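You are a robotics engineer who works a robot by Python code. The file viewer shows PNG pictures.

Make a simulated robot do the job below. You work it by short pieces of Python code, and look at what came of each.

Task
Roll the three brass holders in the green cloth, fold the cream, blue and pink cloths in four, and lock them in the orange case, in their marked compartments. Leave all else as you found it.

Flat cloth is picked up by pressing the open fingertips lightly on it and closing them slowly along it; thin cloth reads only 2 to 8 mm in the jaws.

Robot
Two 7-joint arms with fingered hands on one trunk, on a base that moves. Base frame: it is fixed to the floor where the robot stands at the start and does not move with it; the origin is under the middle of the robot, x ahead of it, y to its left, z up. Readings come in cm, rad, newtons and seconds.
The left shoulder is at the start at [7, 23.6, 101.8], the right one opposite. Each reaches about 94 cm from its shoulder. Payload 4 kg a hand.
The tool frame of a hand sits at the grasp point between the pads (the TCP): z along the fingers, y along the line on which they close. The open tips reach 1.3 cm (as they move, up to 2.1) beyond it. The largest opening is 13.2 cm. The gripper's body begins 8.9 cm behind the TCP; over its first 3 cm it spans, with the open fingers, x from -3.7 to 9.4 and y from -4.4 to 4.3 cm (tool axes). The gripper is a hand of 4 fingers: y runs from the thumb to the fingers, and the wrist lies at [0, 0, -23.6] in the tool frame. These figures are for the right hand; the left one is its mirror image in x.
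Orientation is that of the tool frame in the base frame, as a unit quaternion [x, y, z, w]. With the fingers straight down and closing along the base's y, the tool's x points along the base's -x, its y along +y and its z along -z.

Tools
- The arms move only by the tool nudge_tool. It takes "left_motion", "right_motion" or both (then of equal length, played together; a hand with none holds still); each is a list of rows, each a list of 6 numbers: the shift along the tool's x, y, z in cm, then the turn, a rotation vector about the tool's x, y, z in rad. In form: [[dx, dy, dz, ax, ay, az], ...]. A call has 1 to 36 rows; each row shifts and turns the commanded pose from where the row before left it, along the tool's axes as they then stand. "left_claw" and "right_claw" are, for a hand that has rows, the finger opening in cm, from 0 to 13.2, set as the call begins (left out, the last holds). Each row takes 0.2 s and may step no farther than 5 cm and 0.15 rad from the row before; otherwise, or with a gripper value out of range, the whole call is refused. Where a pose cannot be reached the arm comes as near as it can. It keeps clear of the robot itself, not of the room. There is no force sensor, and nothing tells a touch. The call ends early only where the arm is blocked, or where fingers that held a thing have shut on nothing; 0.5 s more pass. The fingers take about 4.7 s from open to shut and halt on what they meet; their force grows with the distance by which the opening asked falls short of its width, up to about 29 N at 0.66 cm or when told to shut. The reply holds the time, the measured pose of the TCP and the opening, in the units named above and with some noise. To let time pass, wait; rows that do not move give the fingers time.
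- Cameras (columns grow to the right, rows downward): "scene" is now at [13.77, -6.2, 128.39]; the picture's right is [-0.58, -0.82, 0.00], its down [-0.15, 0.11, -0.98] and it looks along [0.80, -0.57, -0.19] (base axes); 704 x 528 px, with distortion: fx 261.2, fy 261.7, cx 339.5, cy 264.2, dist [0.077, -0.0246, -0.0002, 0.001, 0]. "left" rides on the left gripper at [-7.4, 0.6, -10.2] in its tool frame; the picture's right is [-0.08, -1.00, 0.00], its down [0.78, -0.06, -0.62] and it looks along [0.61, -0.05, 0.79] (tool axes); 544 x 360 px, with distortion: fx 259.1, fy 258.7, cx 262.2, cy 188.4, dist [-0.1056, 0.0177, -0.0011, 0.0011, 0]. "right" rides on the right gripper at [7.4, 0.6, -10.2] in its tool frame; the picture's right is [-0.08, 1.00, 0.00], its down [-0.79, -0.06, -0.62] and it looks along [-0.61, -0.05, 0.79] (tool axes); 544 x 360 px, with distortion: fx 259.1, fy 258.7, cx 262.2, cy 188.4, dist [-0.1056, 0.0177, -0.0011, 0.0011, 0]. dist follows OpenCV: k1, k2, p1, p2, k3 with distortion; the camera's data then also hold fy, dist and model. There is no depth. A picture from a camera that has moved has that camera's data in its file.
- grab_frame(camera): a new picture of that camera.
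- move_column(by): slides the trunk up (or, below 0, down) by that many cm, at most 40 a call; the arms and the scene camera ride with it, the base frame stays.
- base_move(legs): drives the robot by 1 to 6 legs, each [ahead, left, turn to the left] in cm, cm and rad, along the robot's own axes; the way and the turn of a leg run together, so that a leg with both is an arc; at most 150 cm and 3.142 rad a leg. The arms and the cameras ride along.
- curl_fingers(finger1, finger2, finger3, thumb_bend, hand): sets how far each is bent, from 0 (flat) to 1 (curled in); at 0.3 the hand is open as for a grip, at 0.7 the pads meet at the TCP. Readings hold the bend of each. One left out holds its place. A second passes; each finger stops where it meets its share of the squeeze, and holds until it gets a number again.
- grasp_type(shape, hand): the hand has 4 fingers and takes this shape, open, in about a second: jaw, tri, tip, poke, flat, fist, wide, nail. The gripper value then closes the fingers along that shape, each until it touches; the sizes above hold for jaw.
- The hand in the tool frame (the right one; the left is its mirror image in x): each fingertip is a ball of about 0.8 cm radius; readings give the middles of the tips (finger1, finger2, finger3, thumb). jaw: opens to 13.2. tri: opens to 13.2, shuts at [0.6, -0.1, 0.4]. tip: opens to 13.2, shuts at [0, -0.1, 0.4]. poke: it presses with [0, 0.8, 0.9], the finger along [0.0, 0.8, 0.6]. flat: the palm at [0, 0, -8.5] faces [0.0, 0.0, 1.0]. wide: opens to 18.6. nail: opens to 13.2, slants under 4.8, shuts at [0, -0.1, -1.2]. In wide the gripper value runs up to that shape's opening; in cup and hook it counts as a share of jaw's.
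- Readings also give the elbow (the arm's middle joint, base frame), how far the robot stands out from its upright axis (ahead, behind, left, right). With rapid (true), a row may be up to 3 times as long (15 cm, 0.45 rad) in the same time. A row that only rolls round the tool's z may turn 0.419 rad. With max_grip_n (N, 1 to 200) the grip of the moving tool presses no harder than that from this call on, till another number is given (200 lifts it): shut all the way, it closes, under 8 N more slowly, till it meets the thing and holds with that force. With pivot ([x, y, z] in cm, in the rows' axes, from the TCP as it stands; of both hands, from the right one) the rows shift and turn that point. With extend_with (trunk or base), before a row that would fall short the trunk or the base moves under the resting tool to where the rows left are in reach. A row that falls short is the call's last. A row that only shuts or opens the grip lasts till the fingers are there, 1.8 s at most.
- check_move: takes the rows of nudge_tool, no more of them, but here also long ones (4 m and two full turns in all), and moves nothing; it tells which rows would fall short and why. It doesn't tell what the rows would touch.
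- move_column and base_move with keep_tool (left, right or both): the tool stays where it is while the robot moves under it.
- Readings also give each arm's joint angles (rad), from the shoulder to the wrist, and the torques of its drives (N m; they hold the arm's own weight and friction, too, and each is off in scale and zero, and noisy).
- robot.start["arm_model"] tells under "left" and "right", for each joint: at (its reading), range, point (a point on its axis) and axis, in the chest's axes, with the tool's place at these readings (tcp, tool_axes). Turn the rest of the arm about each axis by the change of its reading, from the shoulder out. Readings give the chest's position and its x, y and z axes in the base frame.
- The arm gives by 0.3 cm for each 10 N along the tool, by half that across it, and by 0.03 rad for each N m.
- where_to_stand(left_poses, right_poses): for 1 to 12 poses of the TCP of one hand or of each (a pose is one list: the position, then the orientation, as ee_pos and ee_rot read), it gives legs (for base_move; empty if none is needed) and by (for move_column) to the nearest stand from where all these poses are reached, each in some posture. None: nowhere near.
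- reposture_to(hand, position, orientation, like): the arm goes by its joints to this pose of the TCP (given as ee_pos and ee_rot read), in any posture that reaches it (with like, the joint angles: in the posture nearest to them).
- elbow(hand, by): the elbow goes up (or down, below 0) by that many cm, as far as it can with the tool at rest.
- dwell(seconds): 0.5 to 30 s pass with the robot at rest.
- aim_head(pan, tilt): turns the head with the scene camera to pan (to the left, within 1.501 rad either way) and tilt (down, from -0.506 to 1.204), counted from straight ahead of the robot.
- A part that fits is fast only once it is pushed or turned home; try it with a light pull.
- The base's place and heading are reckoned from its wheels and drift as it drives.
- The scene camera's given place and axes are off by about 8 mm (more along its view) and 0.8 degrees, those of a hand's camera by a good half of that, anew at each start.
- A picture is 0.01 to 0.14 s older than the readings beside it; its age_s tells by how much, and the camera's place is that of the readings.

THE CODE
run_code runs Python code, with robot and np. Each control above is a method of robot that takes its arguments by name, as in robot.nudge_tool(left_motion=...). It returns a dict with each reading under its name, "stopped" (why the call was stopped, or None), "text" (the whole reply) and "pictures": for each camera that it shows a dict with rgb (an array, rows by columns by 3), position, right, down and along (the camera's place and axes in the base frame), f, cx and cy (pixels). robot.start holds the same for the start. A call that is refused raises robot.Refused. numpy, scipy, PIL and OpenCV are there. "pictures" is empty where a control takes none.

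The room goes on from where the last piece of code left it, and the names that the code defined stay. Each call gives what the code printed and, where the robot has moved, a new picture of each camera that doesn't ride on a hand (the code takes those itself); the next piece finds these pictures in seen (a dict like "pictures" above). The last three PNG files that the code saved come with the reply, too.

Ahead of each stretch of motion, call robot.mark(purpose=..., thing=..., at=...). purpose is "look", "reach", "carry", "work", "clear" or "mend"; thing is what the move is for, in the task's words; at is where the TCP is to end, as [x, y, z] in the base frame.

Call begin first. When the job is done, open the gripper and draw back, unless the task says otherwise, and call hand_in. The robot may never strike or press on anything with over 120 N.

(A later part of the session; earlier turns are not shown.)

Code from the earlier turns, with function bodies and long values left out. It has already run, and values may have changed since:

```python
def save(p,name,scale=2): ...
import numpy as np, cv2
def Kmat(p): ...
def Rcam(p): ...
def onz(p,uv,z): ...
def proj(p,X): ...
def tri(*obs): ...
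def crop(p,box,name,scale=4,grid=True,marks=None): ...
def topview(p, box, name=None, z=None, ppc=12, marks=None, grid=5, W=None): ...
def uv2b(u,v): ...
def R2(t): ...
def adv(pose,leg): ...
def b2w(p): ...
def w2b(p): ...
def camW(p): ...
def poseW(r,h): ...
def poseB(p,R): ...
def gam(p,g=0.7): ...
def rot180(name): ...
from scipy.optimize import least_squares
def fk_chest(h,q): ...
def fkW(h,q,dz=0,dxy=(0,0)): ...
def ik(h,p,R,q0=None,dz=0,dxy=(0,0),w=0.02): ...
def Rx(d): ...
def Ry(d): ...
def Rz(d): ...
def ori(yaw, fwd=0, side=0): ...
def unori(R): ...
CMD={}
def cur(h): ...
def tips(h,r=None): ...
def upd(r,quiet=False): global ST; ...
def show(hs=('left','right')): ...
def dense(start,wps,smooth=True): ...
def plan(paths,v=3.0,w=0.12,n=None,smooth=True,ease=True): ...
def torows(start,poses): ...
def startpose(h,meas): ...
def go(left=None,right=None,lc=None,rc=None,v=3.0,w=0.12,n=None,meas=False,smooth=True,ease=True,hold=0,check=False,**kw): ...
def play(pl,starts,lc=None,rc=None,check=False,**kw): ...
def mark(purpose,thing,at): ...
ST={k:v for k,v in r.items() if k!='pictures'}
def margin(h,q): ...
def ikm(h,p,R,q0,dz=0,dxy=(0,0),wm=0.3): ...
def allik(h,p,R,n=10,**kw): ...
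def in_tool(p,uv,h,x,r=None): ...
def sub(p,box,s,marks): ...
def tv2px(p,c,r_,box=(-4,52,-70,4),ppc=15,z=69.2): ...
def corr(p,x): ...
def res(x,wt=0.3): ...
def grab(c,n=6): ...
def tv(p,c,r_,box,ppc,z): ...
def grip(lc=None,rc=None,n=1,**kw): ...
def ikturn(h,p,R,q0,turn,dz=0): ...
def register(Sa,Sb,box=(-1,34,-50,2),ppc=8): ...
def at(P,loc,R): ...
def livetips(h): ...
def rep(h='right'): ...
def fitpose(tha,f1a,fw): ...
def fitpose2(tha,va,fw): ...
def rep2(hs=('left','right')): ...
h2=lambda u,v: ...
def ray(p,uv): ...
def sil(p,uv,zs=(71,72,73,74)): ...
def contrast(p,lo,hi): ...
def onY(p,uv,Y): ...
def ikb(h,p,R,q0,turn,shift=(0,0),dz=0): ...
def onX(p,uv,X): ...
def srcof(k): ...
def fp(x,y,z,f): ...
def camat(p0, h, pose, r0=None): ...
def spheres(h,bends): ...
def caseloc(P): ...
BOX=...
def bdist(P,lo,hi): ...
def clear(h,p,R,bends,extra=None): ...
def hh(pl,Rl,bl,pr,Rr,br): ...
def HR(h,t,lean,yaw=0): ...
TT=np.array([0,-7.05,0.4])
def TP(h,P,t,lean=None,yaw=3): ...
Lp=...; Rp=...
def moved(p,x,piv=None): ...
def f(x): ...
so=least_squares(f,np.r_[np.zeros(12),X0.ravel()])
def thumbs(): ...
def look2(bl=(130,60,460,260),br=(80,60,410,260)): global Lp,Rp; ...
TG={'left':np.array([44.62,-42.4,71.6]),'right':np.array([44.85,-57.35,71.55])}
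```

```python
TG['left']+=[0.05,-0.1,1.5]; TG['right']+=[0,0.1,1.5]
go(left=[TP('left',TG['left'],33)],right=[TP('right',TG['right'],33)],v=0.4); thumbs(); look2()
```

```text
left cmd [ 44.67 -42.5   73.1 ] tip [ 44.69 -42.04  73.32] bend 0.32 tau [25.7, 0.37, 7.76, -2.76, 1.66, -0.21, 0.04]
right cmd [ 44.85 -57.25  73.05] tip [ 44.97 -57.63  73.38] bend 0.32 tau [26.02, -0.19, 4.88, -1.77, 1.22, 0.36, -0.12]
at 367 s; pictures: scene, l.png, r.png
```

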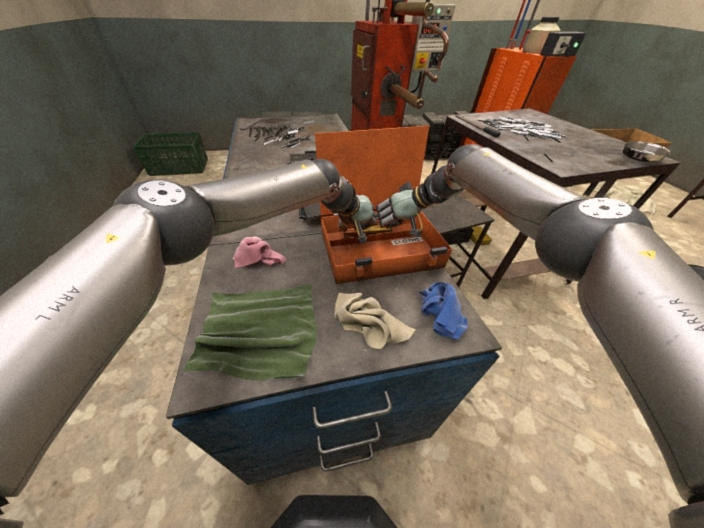

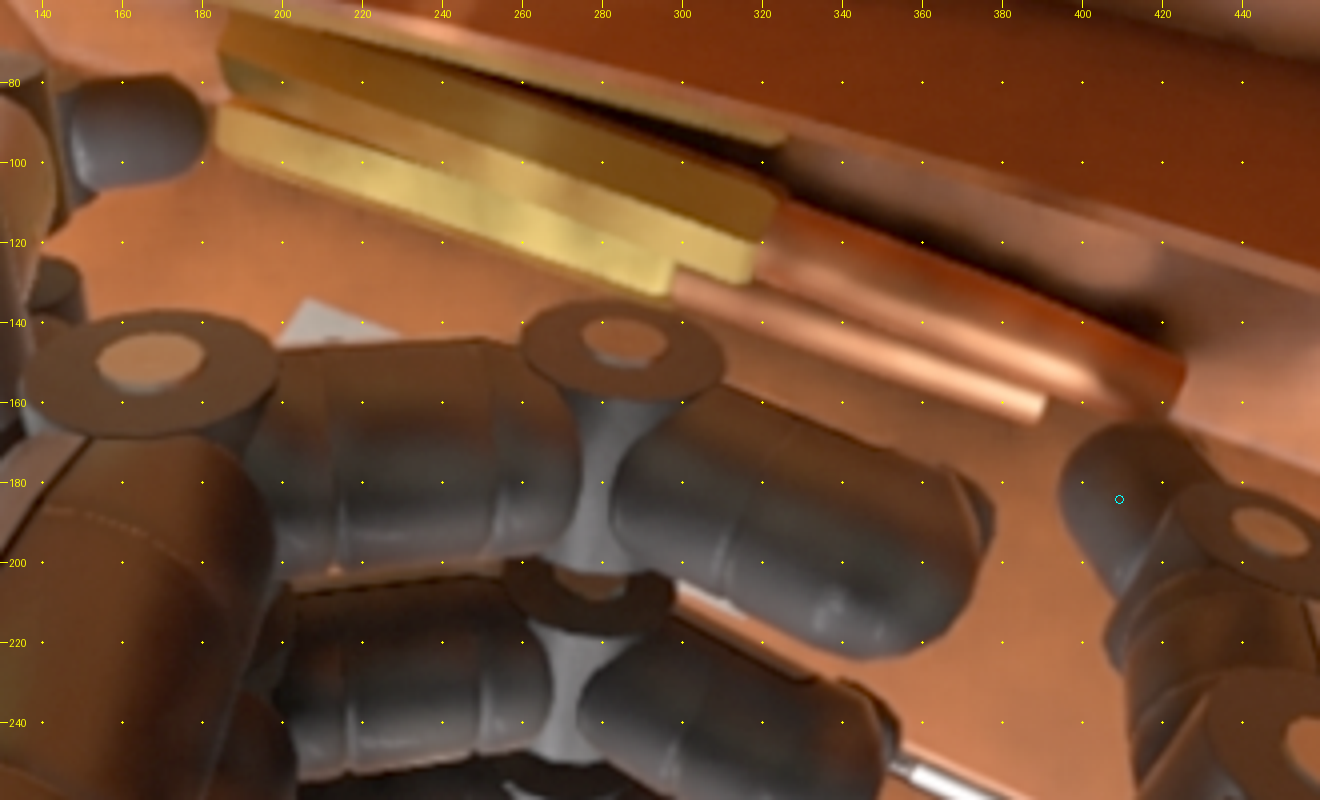

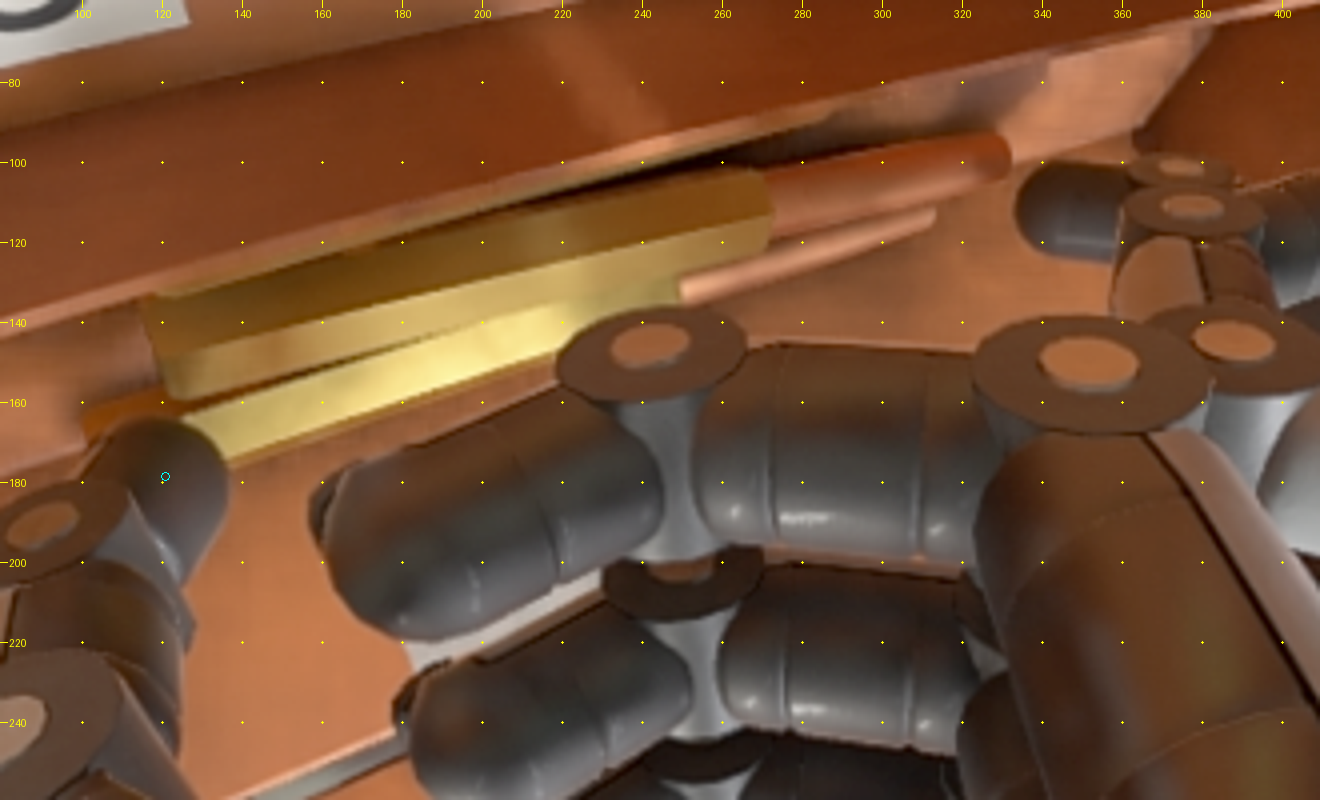

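```python
XL0=so.x[:6].copy(); XR0=so.x[6:12].copy()
def ba(PTS,pr=True):
    tl,tr=tips('left')[3],tips('right')[3]; names=list(PTS)
    X0=np.array([tri((Lp,a),(Rp,b))[0] for a,b in PTS.values()])
    def f(x):
        A=moved(Lp,x[:6],tl); B=moved(Rp,x[6:12],tr); X=x[12:].reshape(-1,3); a=x[:6]-XL0; b=x[6:12]-XR0
        return np.r_[(proj(A,X)-[v[0] for v in PTS.values()]).ravel()/0.8,(proj(B,X)-[v[1] for v in PTS.values()]).ravel()/0.8,a[:3]/0.006,a[3:]/0.12,b[:3]/0.006,b[3:]/0.12,(X[names.index('Lth')]-tl)/0.3,(X[names.index('Rth')]-tr)/0.2]
    s=least_squares(f,np.r_[XL0,XR0,X0.ravel()]); X=dict(zip(names,s.x[12:].reshape(-1,3)))
    if pr:
        print('rms',np.sqrt(np.mean(s.fun[:4*len(X)]**2)).round(2),'reck',tl.round(2),tr.round(2))
        for k,x in X.items(): print(k,x.round(2),'| in L terms',(x-X['Lth']+tl).round(2),'in R terms',(x-X['Rth']+tr).round(2))
    return X
crop(gam(Lp,0.6),(130,55,450,205),'l.png',4.2,grid=True); crop(gam(Rp,0.6),(85,75,405,215),'r.png',4.2)
X=ba({'midcu':((423,156.5),(329.5,100.5)),'midbr':((187,72),(119,146)),'midj':((318,121),(272,113)),'backcu':((390,159),(312,112)),'Lth':((410.5,181.5),(345.5,112)),'Rth':((167,92),(120,180))})
```

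```text
rms 0.54 reck [ 44.69 -42.04  73.32] [ 44.97 -57.63  73.38]
midcu [ 45.47 -41.6   71.31] | in L terms [ 45.58 -41.7   71.26] in R terms [ 45.66 -41.5   71.22]
midbr [ 44.62 -57.25  71.58] | in L terms [ 44.73 -57.34  71.52] in R terms [ 44.81 -57.14  71.49]
midj [ 44.83 -47.55  71.83] | in L terms [ 44.94 -47.64  71.77] in R terms [ 45.02 -47.44  71.74]
backcu [ 46.38 -43.06  71.58] | in L terms [ 46.49 -43.16  71.52] in R terms [ 46.57 -42.96  71.49]
Lth [ 44.58 -41.95  73.38] | in L terms [ 44.69 -42.04  73.32] in R terms [ 44.77 -41.84  73.29]
Rth [ 44.78 -57.73  73.47] | in L terms [ 44.89 -57.83  73.41] in R terms [ 44.97 -57.63  73.38]
at 367 s; pictures: l.png, r.png
```

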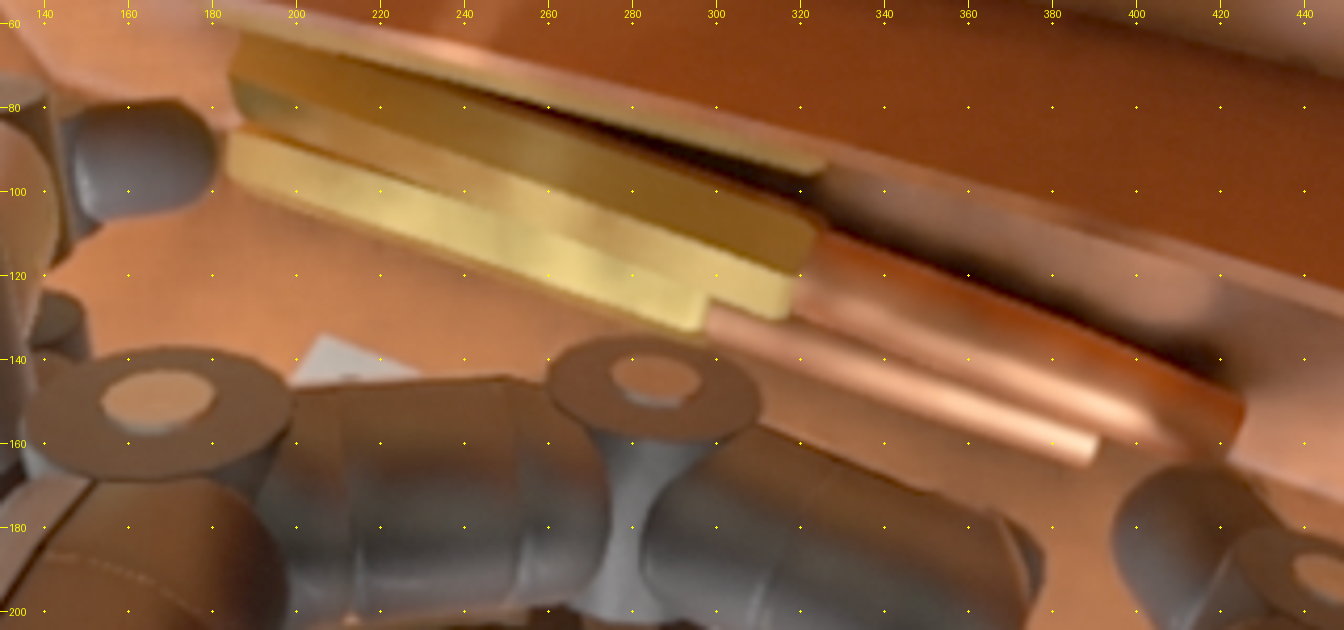

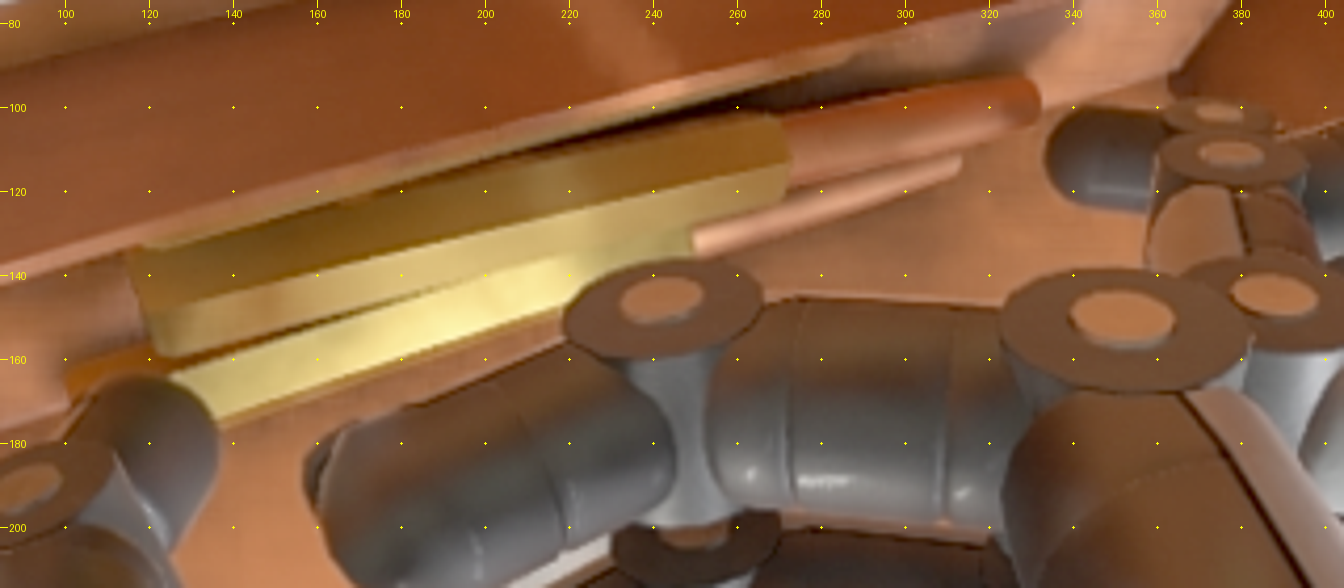

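```python
def rel(h,uv_end,uv_ball,zaxis):
    # end position in the hand's own reckoning, from its own camera, with the ball as reference
    P={'left':Lp,'right':Rp}[h]; t=tips(h)[3]
    x={'left':XL0,'right':XR0}[h].copy(); x[3:]=0; Q=moved(P,x,t)
    def f(w): return proj(moved(Q,np.r_[w,0,0,0]),t)[0]-uv_ball
    w=least_squares(lambda w:np.r_[f(w),w*5],np.zeros(3)).x; Q=moved(Q,np.r_[w,0,0,0])
    return onz(Q,uv_end,zaxis).round(2)
for z in (71.4,71.5,71.6): print(z,rel('left',(423,156.5),(410.5,181.5),z),rel('right',(119,146),(120,180),z+0.1))
```

```text
71.4 [ 45.15 -41.79  71.4 ] [ 44.73 -57.13  71.5 ]
71.5 [ 45.   -41.82  71.5 ] [ 44.59 -57.12  71.6 ]
71.6 [ 44.84 -41.86  71.6 ] [ 44.44 -57.11  71.7 ]
at 367 s; pictures: none, as the robot has not moved
```

```python
TG={'left':np.array([45.22,-41.3,71.42]),'right':np.array([44.6,-57.7,71.4])}
go(left=[TP('left',[45.1,-40.4,72.9],33),TP('left',[45.22,-40.4,71.55],33),TP('left',TG['left'],33)+(0.3,)],right=[TP('right',[44.65,-58.7,72.8],33),TP('right',[44.6,-58.7,71.5],33),TP('right',TG['right'],33)+(0.3,)],v=0.7); thumbs(); look2()
```

```text
left cmd [ 45.22 -41.3   71.42] tip [ 45.11 -41.28  71.79] bend 0.33 tau [25.05, -0.95, 7.72, -1.9, 1.95, 0.11, 0.11]
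right cmd [ 44.6 -57.7  71.4] tip [ 44.66 -58.21  71.84] bend 0.33 tau [26.67, -0.99, 5.63, -0.86, 1.19, 0.51, -0.12]
at 370 s; pictures: scene, l.png, r.png
```

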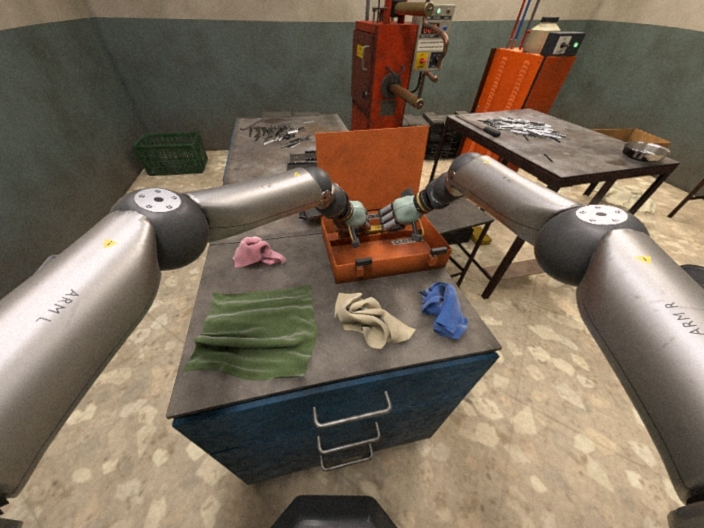

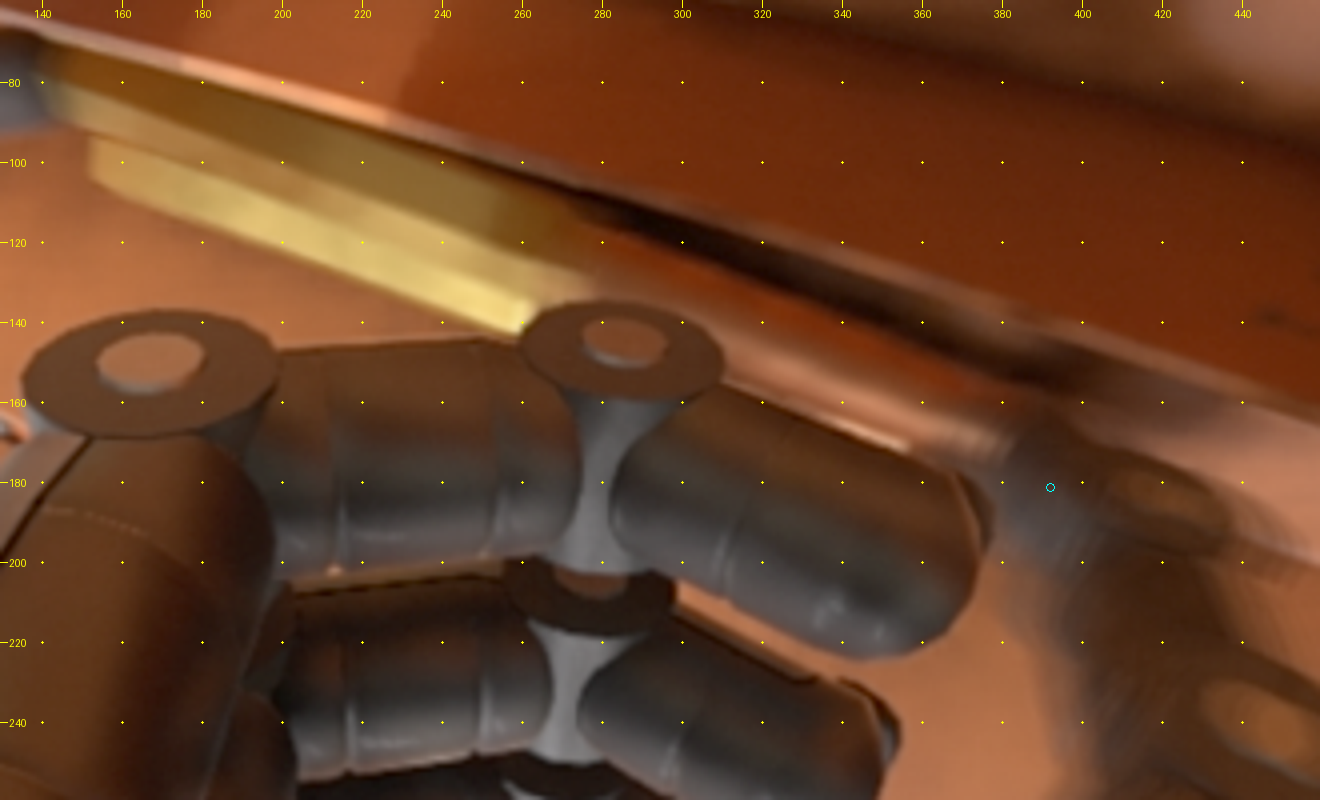

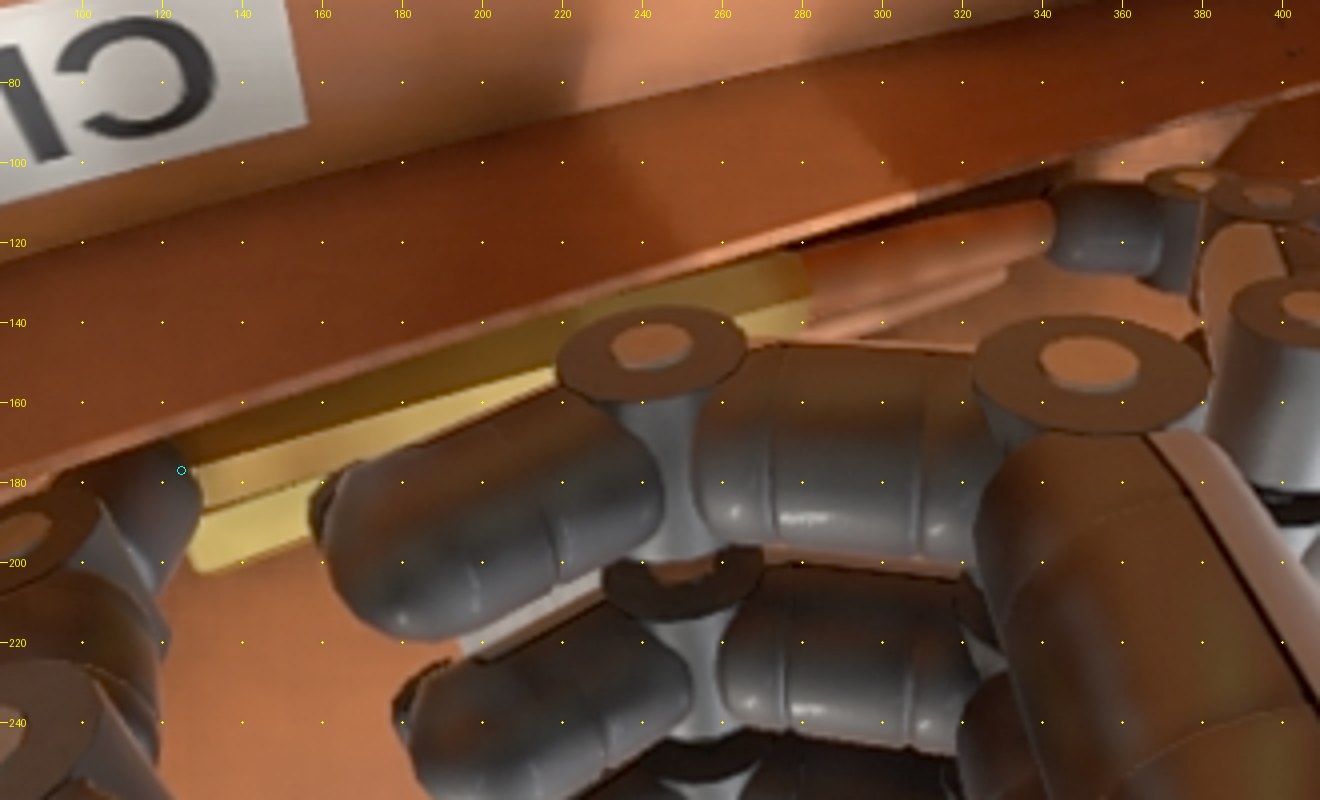

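```python
print(livetips('left')[3].round(2),livetips('right')[3].round(2)); look2()
```

```text
[ 45.08 -42.37  71.9 ] [ 44.7 -58.6  71.7]
at 370 s; pictures: scene, l.png, r.png
```

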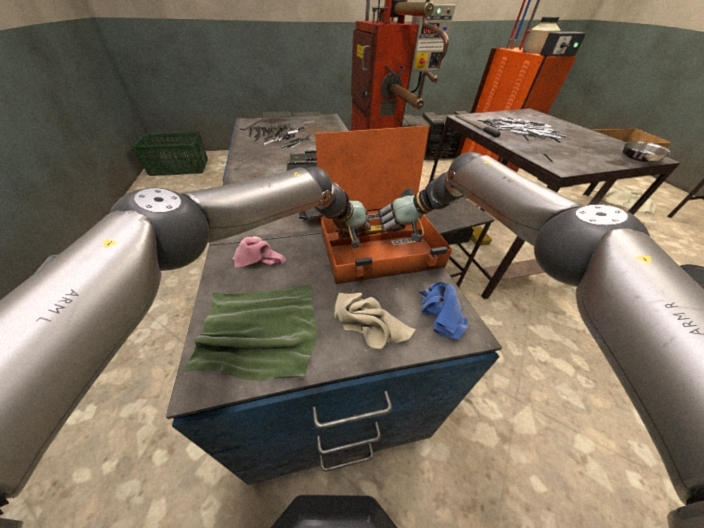

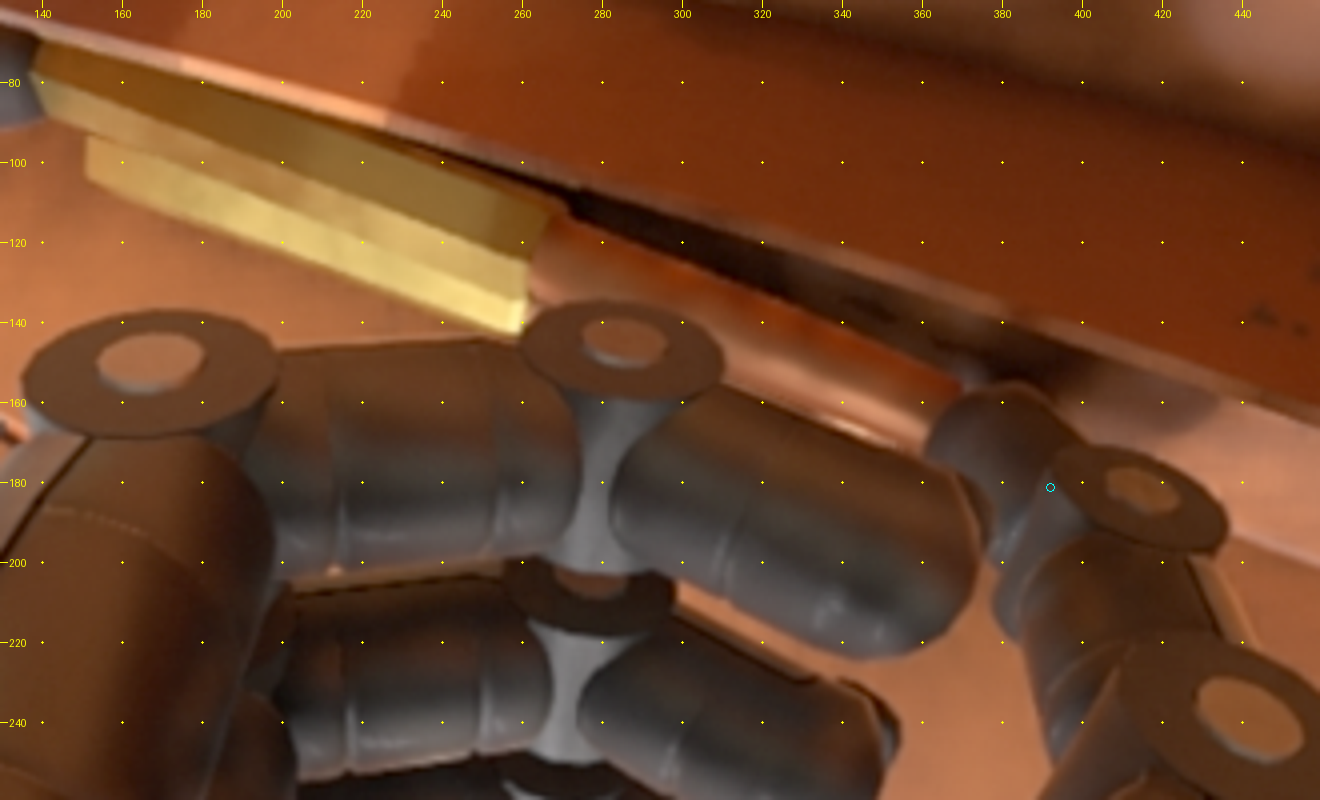

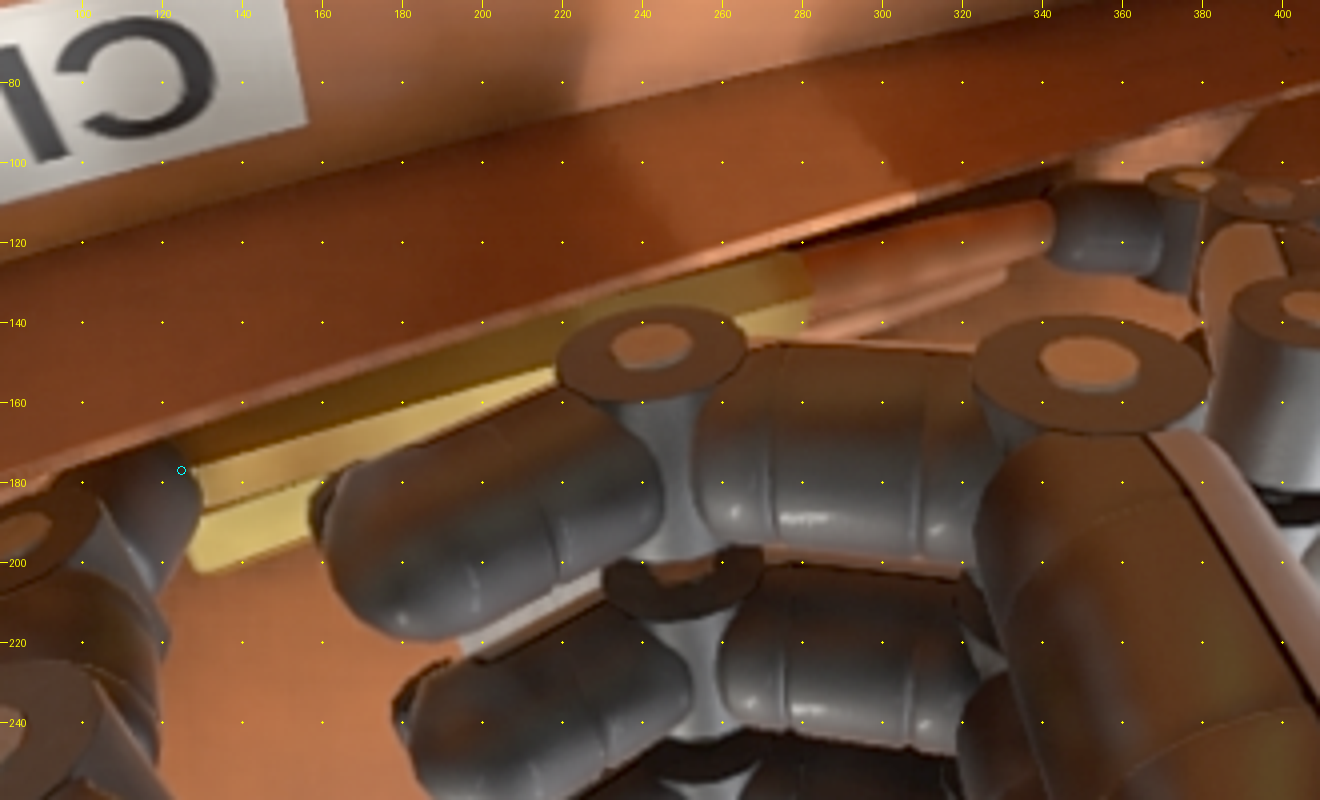

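```python
import re
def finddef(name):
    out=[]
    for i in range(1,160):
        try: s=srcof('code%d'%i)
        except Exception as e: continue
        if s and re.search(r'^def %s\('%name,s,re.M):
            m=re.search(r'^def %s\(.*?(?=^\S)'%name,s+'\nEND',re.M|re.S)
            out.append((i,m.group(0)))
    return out
for n in ['go','ori','HR','at','grip','mark','upd','show','tips','cur','topview','unori','spheres','caseloc','grab','crop']:
    d=finddef(n)
    if d: print('#',d[-1][0]); print(d[-1][1])
    else: print('none',n)
print(TT, BOX)
```

```text
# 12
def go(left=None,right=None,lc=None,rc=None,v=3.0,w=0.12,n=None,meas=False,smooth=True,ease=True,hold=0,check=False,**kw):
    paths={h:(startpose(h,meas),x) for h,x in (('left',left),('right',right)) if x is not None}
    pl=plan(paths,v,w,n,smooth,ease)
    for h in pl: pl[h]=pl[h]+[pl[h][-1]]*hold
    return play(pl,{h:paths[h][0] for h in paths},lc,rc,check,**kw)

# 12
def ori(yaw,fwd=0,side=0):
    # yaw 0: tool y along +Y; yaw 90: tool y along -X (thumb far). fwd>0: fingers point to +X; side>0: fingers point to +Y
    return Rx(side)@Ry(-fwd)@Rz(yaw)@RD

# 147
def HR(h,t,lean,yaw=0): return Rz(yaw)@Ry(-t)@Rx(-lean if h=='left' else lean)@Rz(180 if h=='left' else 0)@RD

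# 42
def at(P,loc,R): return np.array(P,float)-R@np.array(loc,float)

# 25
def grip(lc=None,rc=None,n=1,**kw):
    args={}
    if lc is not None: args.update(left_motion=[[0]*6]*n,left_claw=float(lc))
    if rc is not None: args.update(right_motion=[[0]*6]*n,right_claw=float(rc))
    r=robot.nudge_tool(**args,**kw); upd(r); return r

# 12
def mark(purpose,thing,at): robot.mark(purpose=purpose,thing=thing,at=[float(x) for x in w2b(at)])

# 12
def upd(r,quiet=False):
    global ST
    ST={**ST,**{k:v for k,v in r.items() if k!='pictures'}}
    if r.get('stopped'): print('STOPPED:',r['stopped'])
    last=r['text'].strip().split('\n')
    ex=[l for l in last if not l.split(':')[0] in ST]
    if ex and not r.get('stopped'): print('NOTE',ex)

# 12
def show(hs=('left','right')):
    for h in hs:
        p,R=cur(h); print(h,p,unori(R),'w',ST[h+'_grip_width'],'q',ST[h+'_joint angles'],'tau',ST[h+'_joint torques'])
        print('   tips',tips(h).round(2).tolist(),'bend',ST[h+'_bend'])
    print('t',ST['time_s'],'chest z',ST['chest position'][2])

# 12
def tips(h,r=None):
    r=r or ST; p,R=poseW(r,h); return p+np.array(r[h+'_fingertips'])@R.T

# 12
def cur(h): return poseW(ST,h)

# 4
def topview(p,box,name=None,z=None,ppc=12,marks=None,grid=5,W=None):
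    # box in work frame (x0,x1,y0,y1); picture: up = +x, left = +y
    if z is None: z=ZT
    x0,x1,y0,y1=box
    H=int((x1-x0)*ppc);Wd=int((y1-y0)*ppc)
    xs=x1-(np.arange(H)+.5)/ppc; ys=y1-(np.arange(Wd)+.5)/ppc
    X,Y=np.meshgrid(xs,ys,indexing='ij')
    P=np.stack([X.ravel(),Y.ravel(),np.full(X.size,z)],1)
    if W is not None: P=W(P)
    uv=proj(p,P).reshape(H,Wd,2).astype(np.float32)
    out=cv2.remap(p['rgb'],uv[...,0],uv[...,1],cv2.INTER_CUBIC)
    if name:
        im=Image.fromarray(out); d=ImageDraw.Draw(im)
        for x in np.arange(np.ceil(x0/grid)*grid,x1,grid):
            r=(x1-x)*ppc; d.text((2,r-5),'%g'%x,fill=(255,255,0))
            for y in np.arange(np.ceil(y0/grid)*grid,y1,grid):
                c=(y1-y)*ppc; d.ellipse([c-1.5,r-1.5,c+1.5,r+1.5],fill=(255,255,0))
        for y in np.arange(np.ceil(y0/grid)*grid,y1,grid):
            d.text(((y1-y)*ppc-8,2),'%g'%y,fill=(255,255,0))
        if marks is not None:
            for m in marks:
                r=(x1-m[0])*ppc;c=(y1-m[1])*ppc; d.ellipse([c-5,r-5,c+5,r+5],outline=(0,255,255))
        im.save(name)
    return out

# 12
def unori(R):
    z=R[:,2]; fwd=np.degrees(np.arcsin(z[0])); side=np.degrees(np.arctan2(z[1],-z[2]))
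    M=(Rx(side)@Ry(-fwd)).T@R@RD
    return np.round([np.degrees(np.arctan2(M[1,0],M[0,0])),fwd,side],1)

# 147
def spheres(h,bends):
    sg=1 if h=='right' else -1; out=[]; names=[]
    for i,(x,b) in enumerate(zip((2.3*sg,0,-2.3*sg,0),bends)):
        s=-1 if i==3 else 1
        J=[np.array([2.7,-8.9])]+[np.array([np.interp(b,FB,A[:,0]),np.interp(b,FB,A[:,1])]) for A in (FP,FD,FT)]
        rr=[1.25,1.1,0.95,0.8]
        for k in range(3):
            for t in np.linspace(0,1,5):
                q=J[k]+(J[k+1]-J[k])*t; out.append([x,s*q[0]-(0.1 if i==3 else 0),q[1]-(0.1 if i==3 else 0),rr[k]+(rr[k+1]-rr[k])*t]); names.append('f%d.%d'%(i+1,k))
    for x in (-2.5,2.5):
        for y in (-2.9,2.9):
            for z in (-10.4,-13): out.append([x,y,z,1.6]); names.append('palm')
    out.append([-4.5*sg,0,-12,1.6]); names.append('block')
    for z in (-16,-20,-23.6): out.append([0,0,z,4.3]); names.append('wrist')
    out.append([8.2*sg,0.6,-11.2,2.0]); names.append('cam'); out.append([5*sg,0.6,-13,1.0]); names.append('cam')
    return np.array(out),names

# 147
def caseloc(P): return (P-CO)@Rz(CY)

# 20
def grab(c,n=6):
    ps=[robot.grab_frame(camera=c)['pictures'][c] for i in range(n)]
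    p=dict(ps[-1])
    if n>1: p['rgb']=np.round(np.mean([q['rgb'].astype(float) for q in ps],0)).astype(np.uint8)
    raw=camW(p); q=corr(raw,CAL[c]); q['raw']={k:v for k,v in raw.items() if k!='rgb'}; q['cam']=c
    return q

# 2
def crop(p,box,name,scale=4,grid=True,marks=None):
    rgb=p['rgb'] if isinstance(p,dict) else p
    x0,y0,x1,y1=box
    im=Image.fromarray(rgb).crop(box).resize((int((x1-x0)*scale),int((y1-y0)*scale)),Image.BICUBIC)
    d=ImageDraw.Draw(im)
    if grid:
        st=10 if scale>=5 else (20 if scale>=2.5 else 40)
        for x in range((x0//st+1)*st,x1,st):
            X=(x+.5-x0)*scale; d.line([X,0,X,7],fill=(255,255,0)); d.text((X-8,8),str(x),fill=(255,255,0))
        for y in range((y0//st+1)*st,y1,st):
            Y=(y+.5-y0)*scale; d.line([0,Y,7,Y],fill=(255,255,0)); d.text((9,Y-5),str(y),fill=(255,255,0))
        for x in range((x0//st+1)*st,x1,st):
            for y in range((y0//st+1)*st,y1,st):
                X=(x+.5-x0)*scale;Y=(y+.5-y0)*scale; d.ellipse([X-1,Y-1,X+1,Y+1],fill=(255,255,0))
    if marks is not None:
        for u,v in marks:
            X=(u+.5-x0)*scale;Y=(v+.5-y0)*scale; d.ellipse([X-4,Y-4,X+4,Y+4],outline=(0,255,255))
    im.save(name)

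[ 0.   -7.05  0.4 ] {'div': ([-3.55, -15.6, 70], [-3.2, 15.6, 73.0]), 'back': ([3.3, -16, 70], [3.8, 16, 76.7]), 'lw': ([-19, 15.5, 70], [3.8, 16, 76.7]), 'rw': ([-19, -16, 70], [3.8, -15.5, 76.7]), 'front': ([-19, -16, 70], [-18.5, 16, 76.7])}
at 370 s; pictures: none, as the robot has not moved
```

```python
thumbs(); look2()
S=grab('scene',4); save(gam(S),'s.png') if False else None
from PIL import Image
crop(gam(S),(100,60,600,460),'s.png',2)
```

```text
left cmd [ 45.22 -41.3   71.42] tip [ 45.11 -41.28  71.79] bend 0.33 tau [25.05, -0.95, 7.72, -1.9, 1.95, 0.11, 0.11]
right cmd [ 44.6 -57.7  71.4] tip [ 44.66 -58.21  71.84] bend 0.33 tau [26.67, -0.99, 5.63, -0.86, 1.19, 0.51, -0.12]
at 370 s; pictures: l.png, r.png, s.png
```

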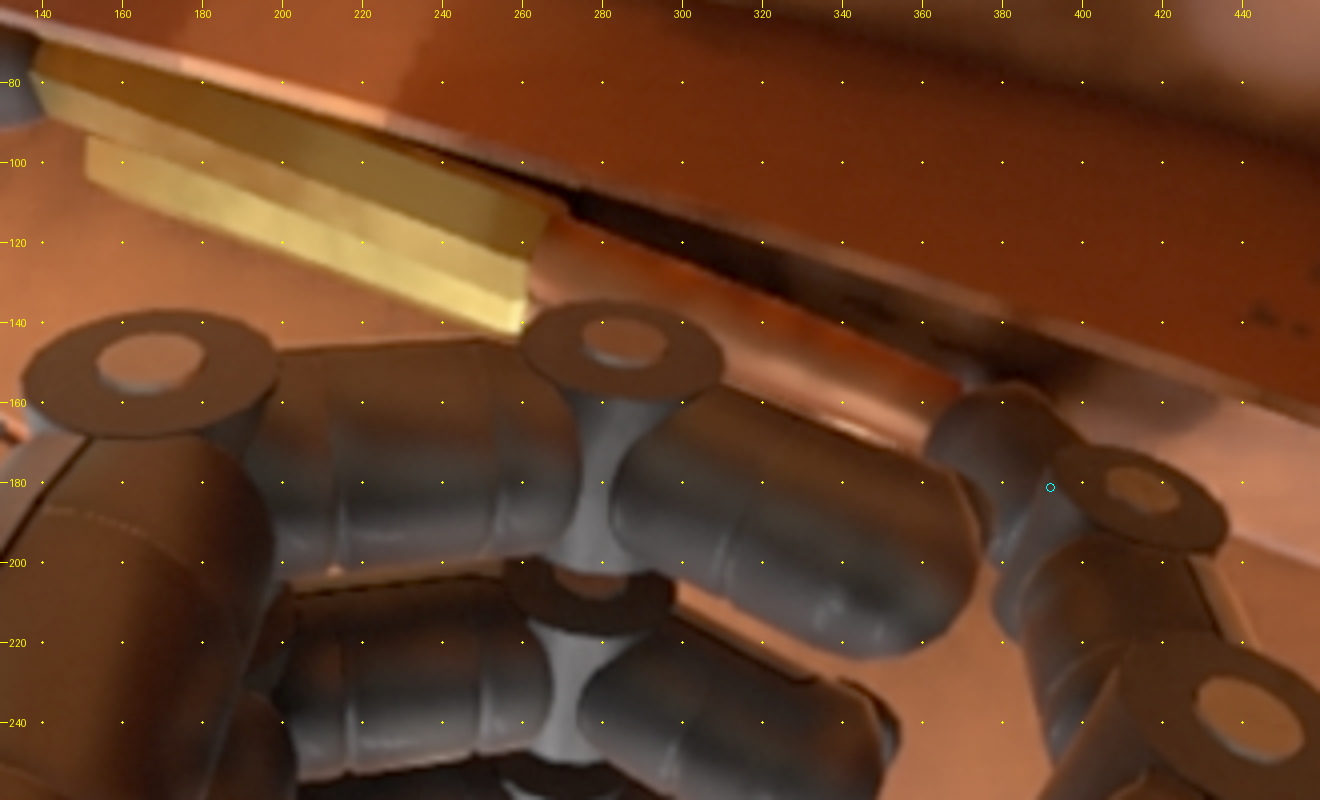

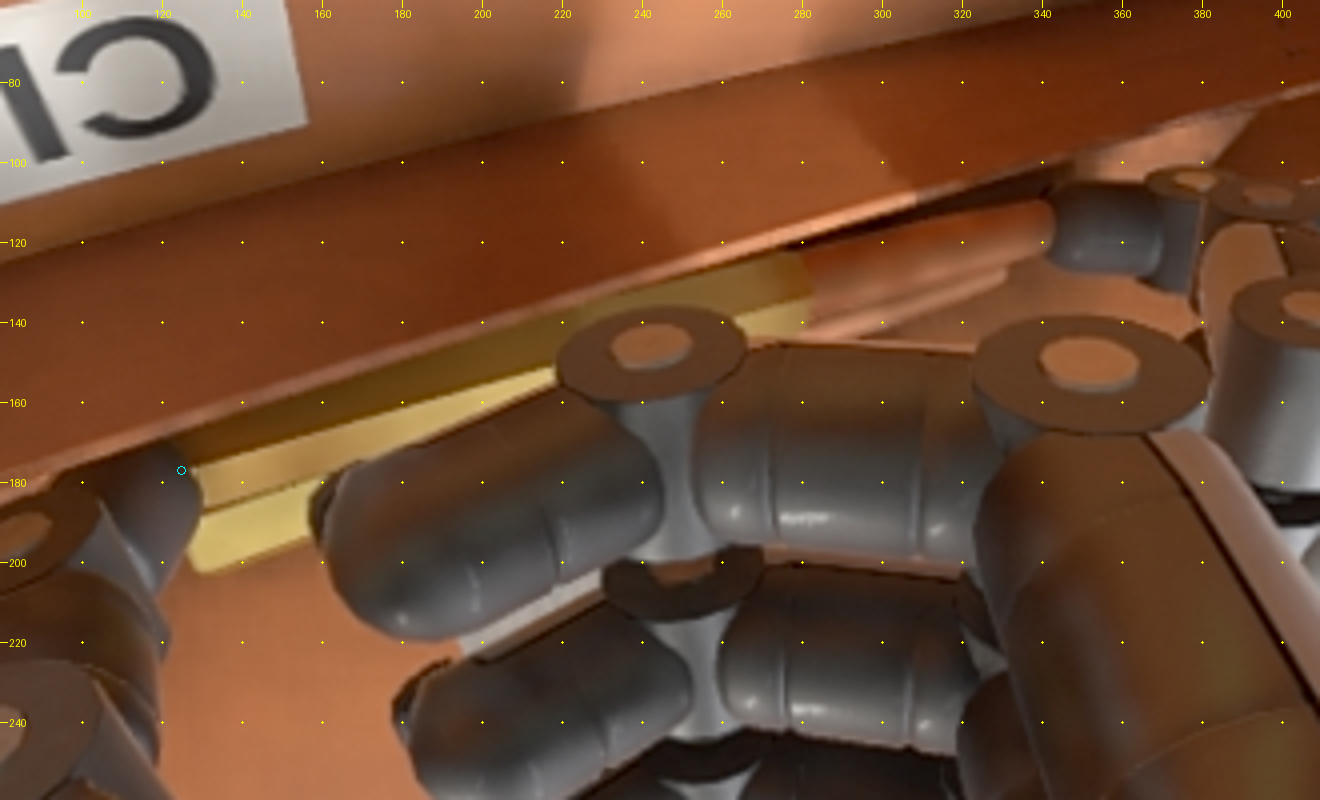

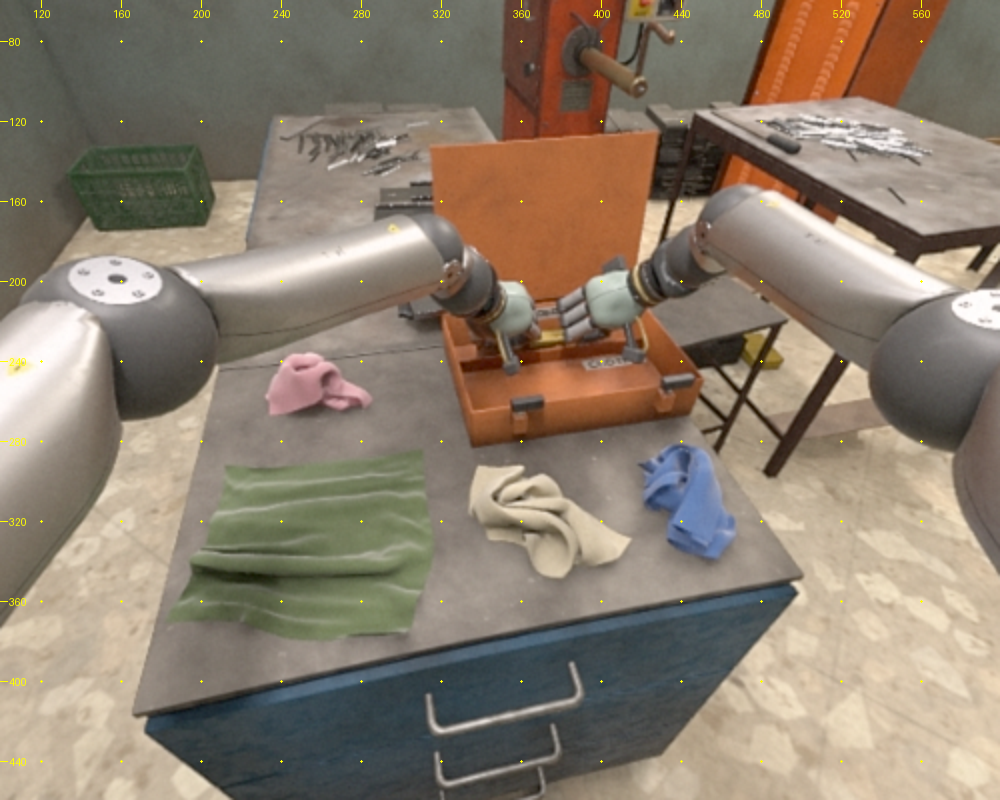

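```python
mark('mend','middle brass holder, grip by its ends',[44.9,-49.8,71.6])
TG['left']+=[0.0,-0.45,0.08]; TG['right']+=[0.0,0.95,0.08]
go(left=[TP('left',TG['left'],33)],right=[TP('right',TG['right'],33)],n=4,ease=False,hold=2); thumbs(); print(np.linalg.norm(tips('left')[3]-tips('right')[3])); look2()
```

```text
left cmd [ 45.22 -41.75  71.5 ] tip [ 45.3  -41.29  71.83] bend 0.32 tau [25.84, -2.79, 8.81, -1.69, 2.58, 0.47, -0.06]
right cmd [ 44.6  -56.75  71.48] tip [ 44.66 -58.01  71.91] bend 0.32 tau [25.6, -4.11, 7.04, 0.55, 1.64, 1.36, -0.18]
16.73692755416601
at 372 s; pictures: scene, l.png, r.png
```

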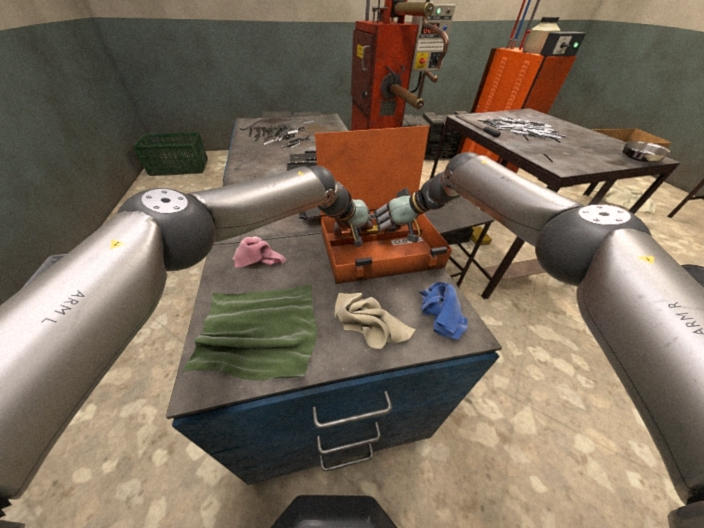

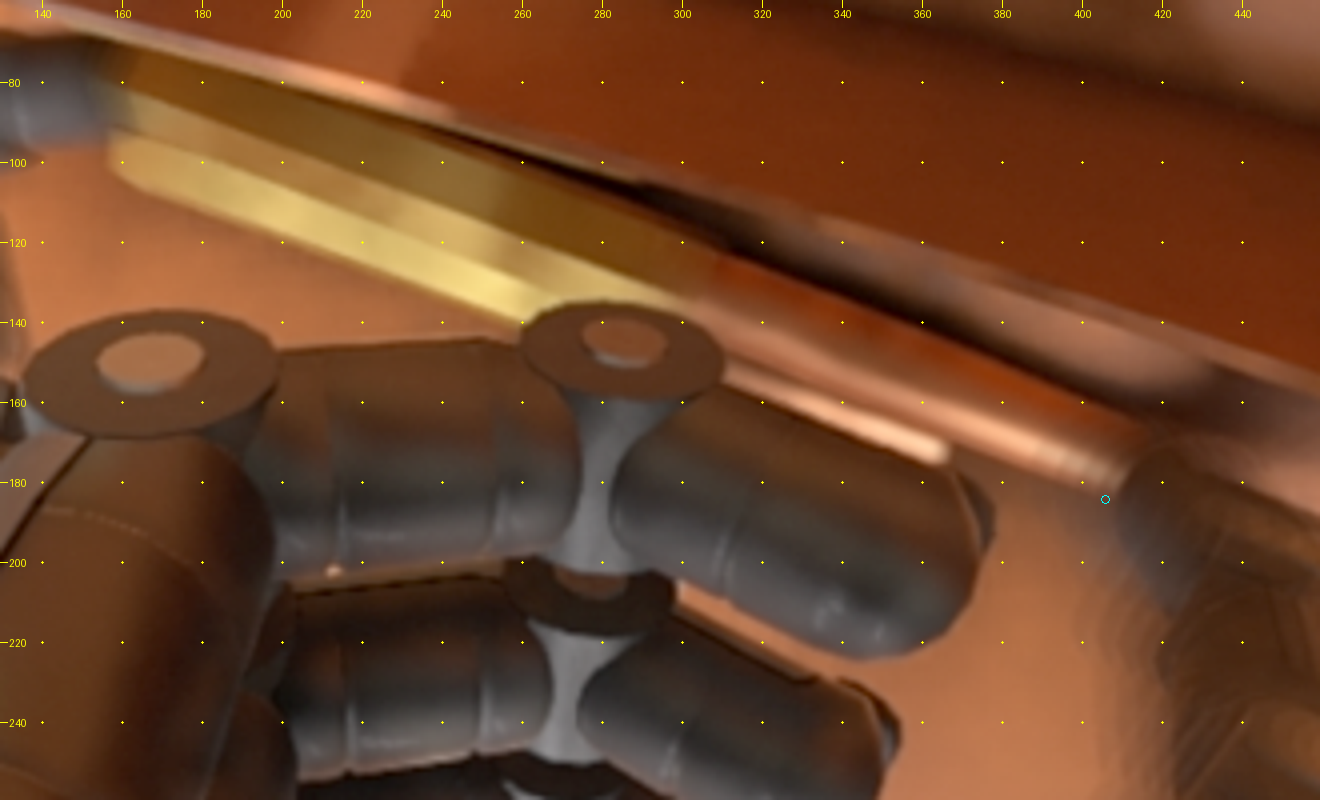

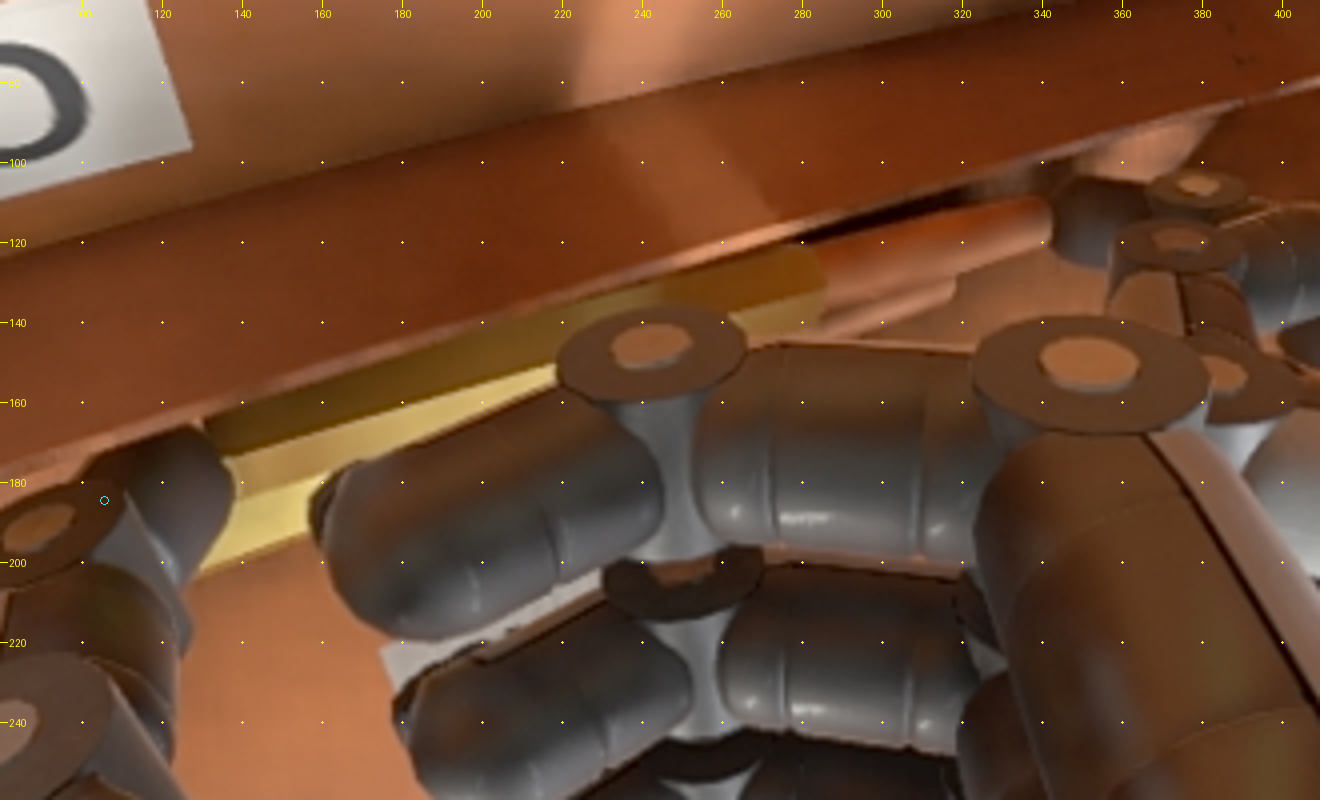

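```python
for i in range(3):
    print(livetips('left')[3].round(2),livetips('right')[3].round(2))
look2()
upd(robot.dwell(seconds=0.5)); thumbs(); print(ST['left_fingertips'],ST['right_fingertips'])
```

```text
[ 45.13 -40.49  71.7 ] [ 44.63 -57.21  71.8 ]
[ 45.13 -40.49  71.7 ] [ 44.63 -57.21  71.8 ]
[ 45.13 -40.49  71.7 ] [ 44.63 -57.21  71.8 ]
left cmd [ 45.22 -41.75  71.5 ] tip [ 45.34 -41.89  71.8 ] bend 0.32 tau [28.29, -6.45, 10.79, 0.87, 4.6, 1.29, 0.07]
right cmd [ 44.6  -56.75  71.48] tip [ 44.62 -58.48  71.78] bend 0.32 tau [26.47, -7.87, 8.97, 3.73, 2.01, 2.57, -0.18]
[[-2.3, -2.29, -4.43], [-0.05, -2.21, -4.46], [2.38, -2.26, -4.43], [0.02, -6.28, 0.63]] [[2.31, -2.22, -4.42], [-0.07, -2.26, -4.38], [-2.33, -2.19, -4.42], [0.04, -8.07, -0.18]]
at 373 s; pictures: scene, l.png, r.png
```

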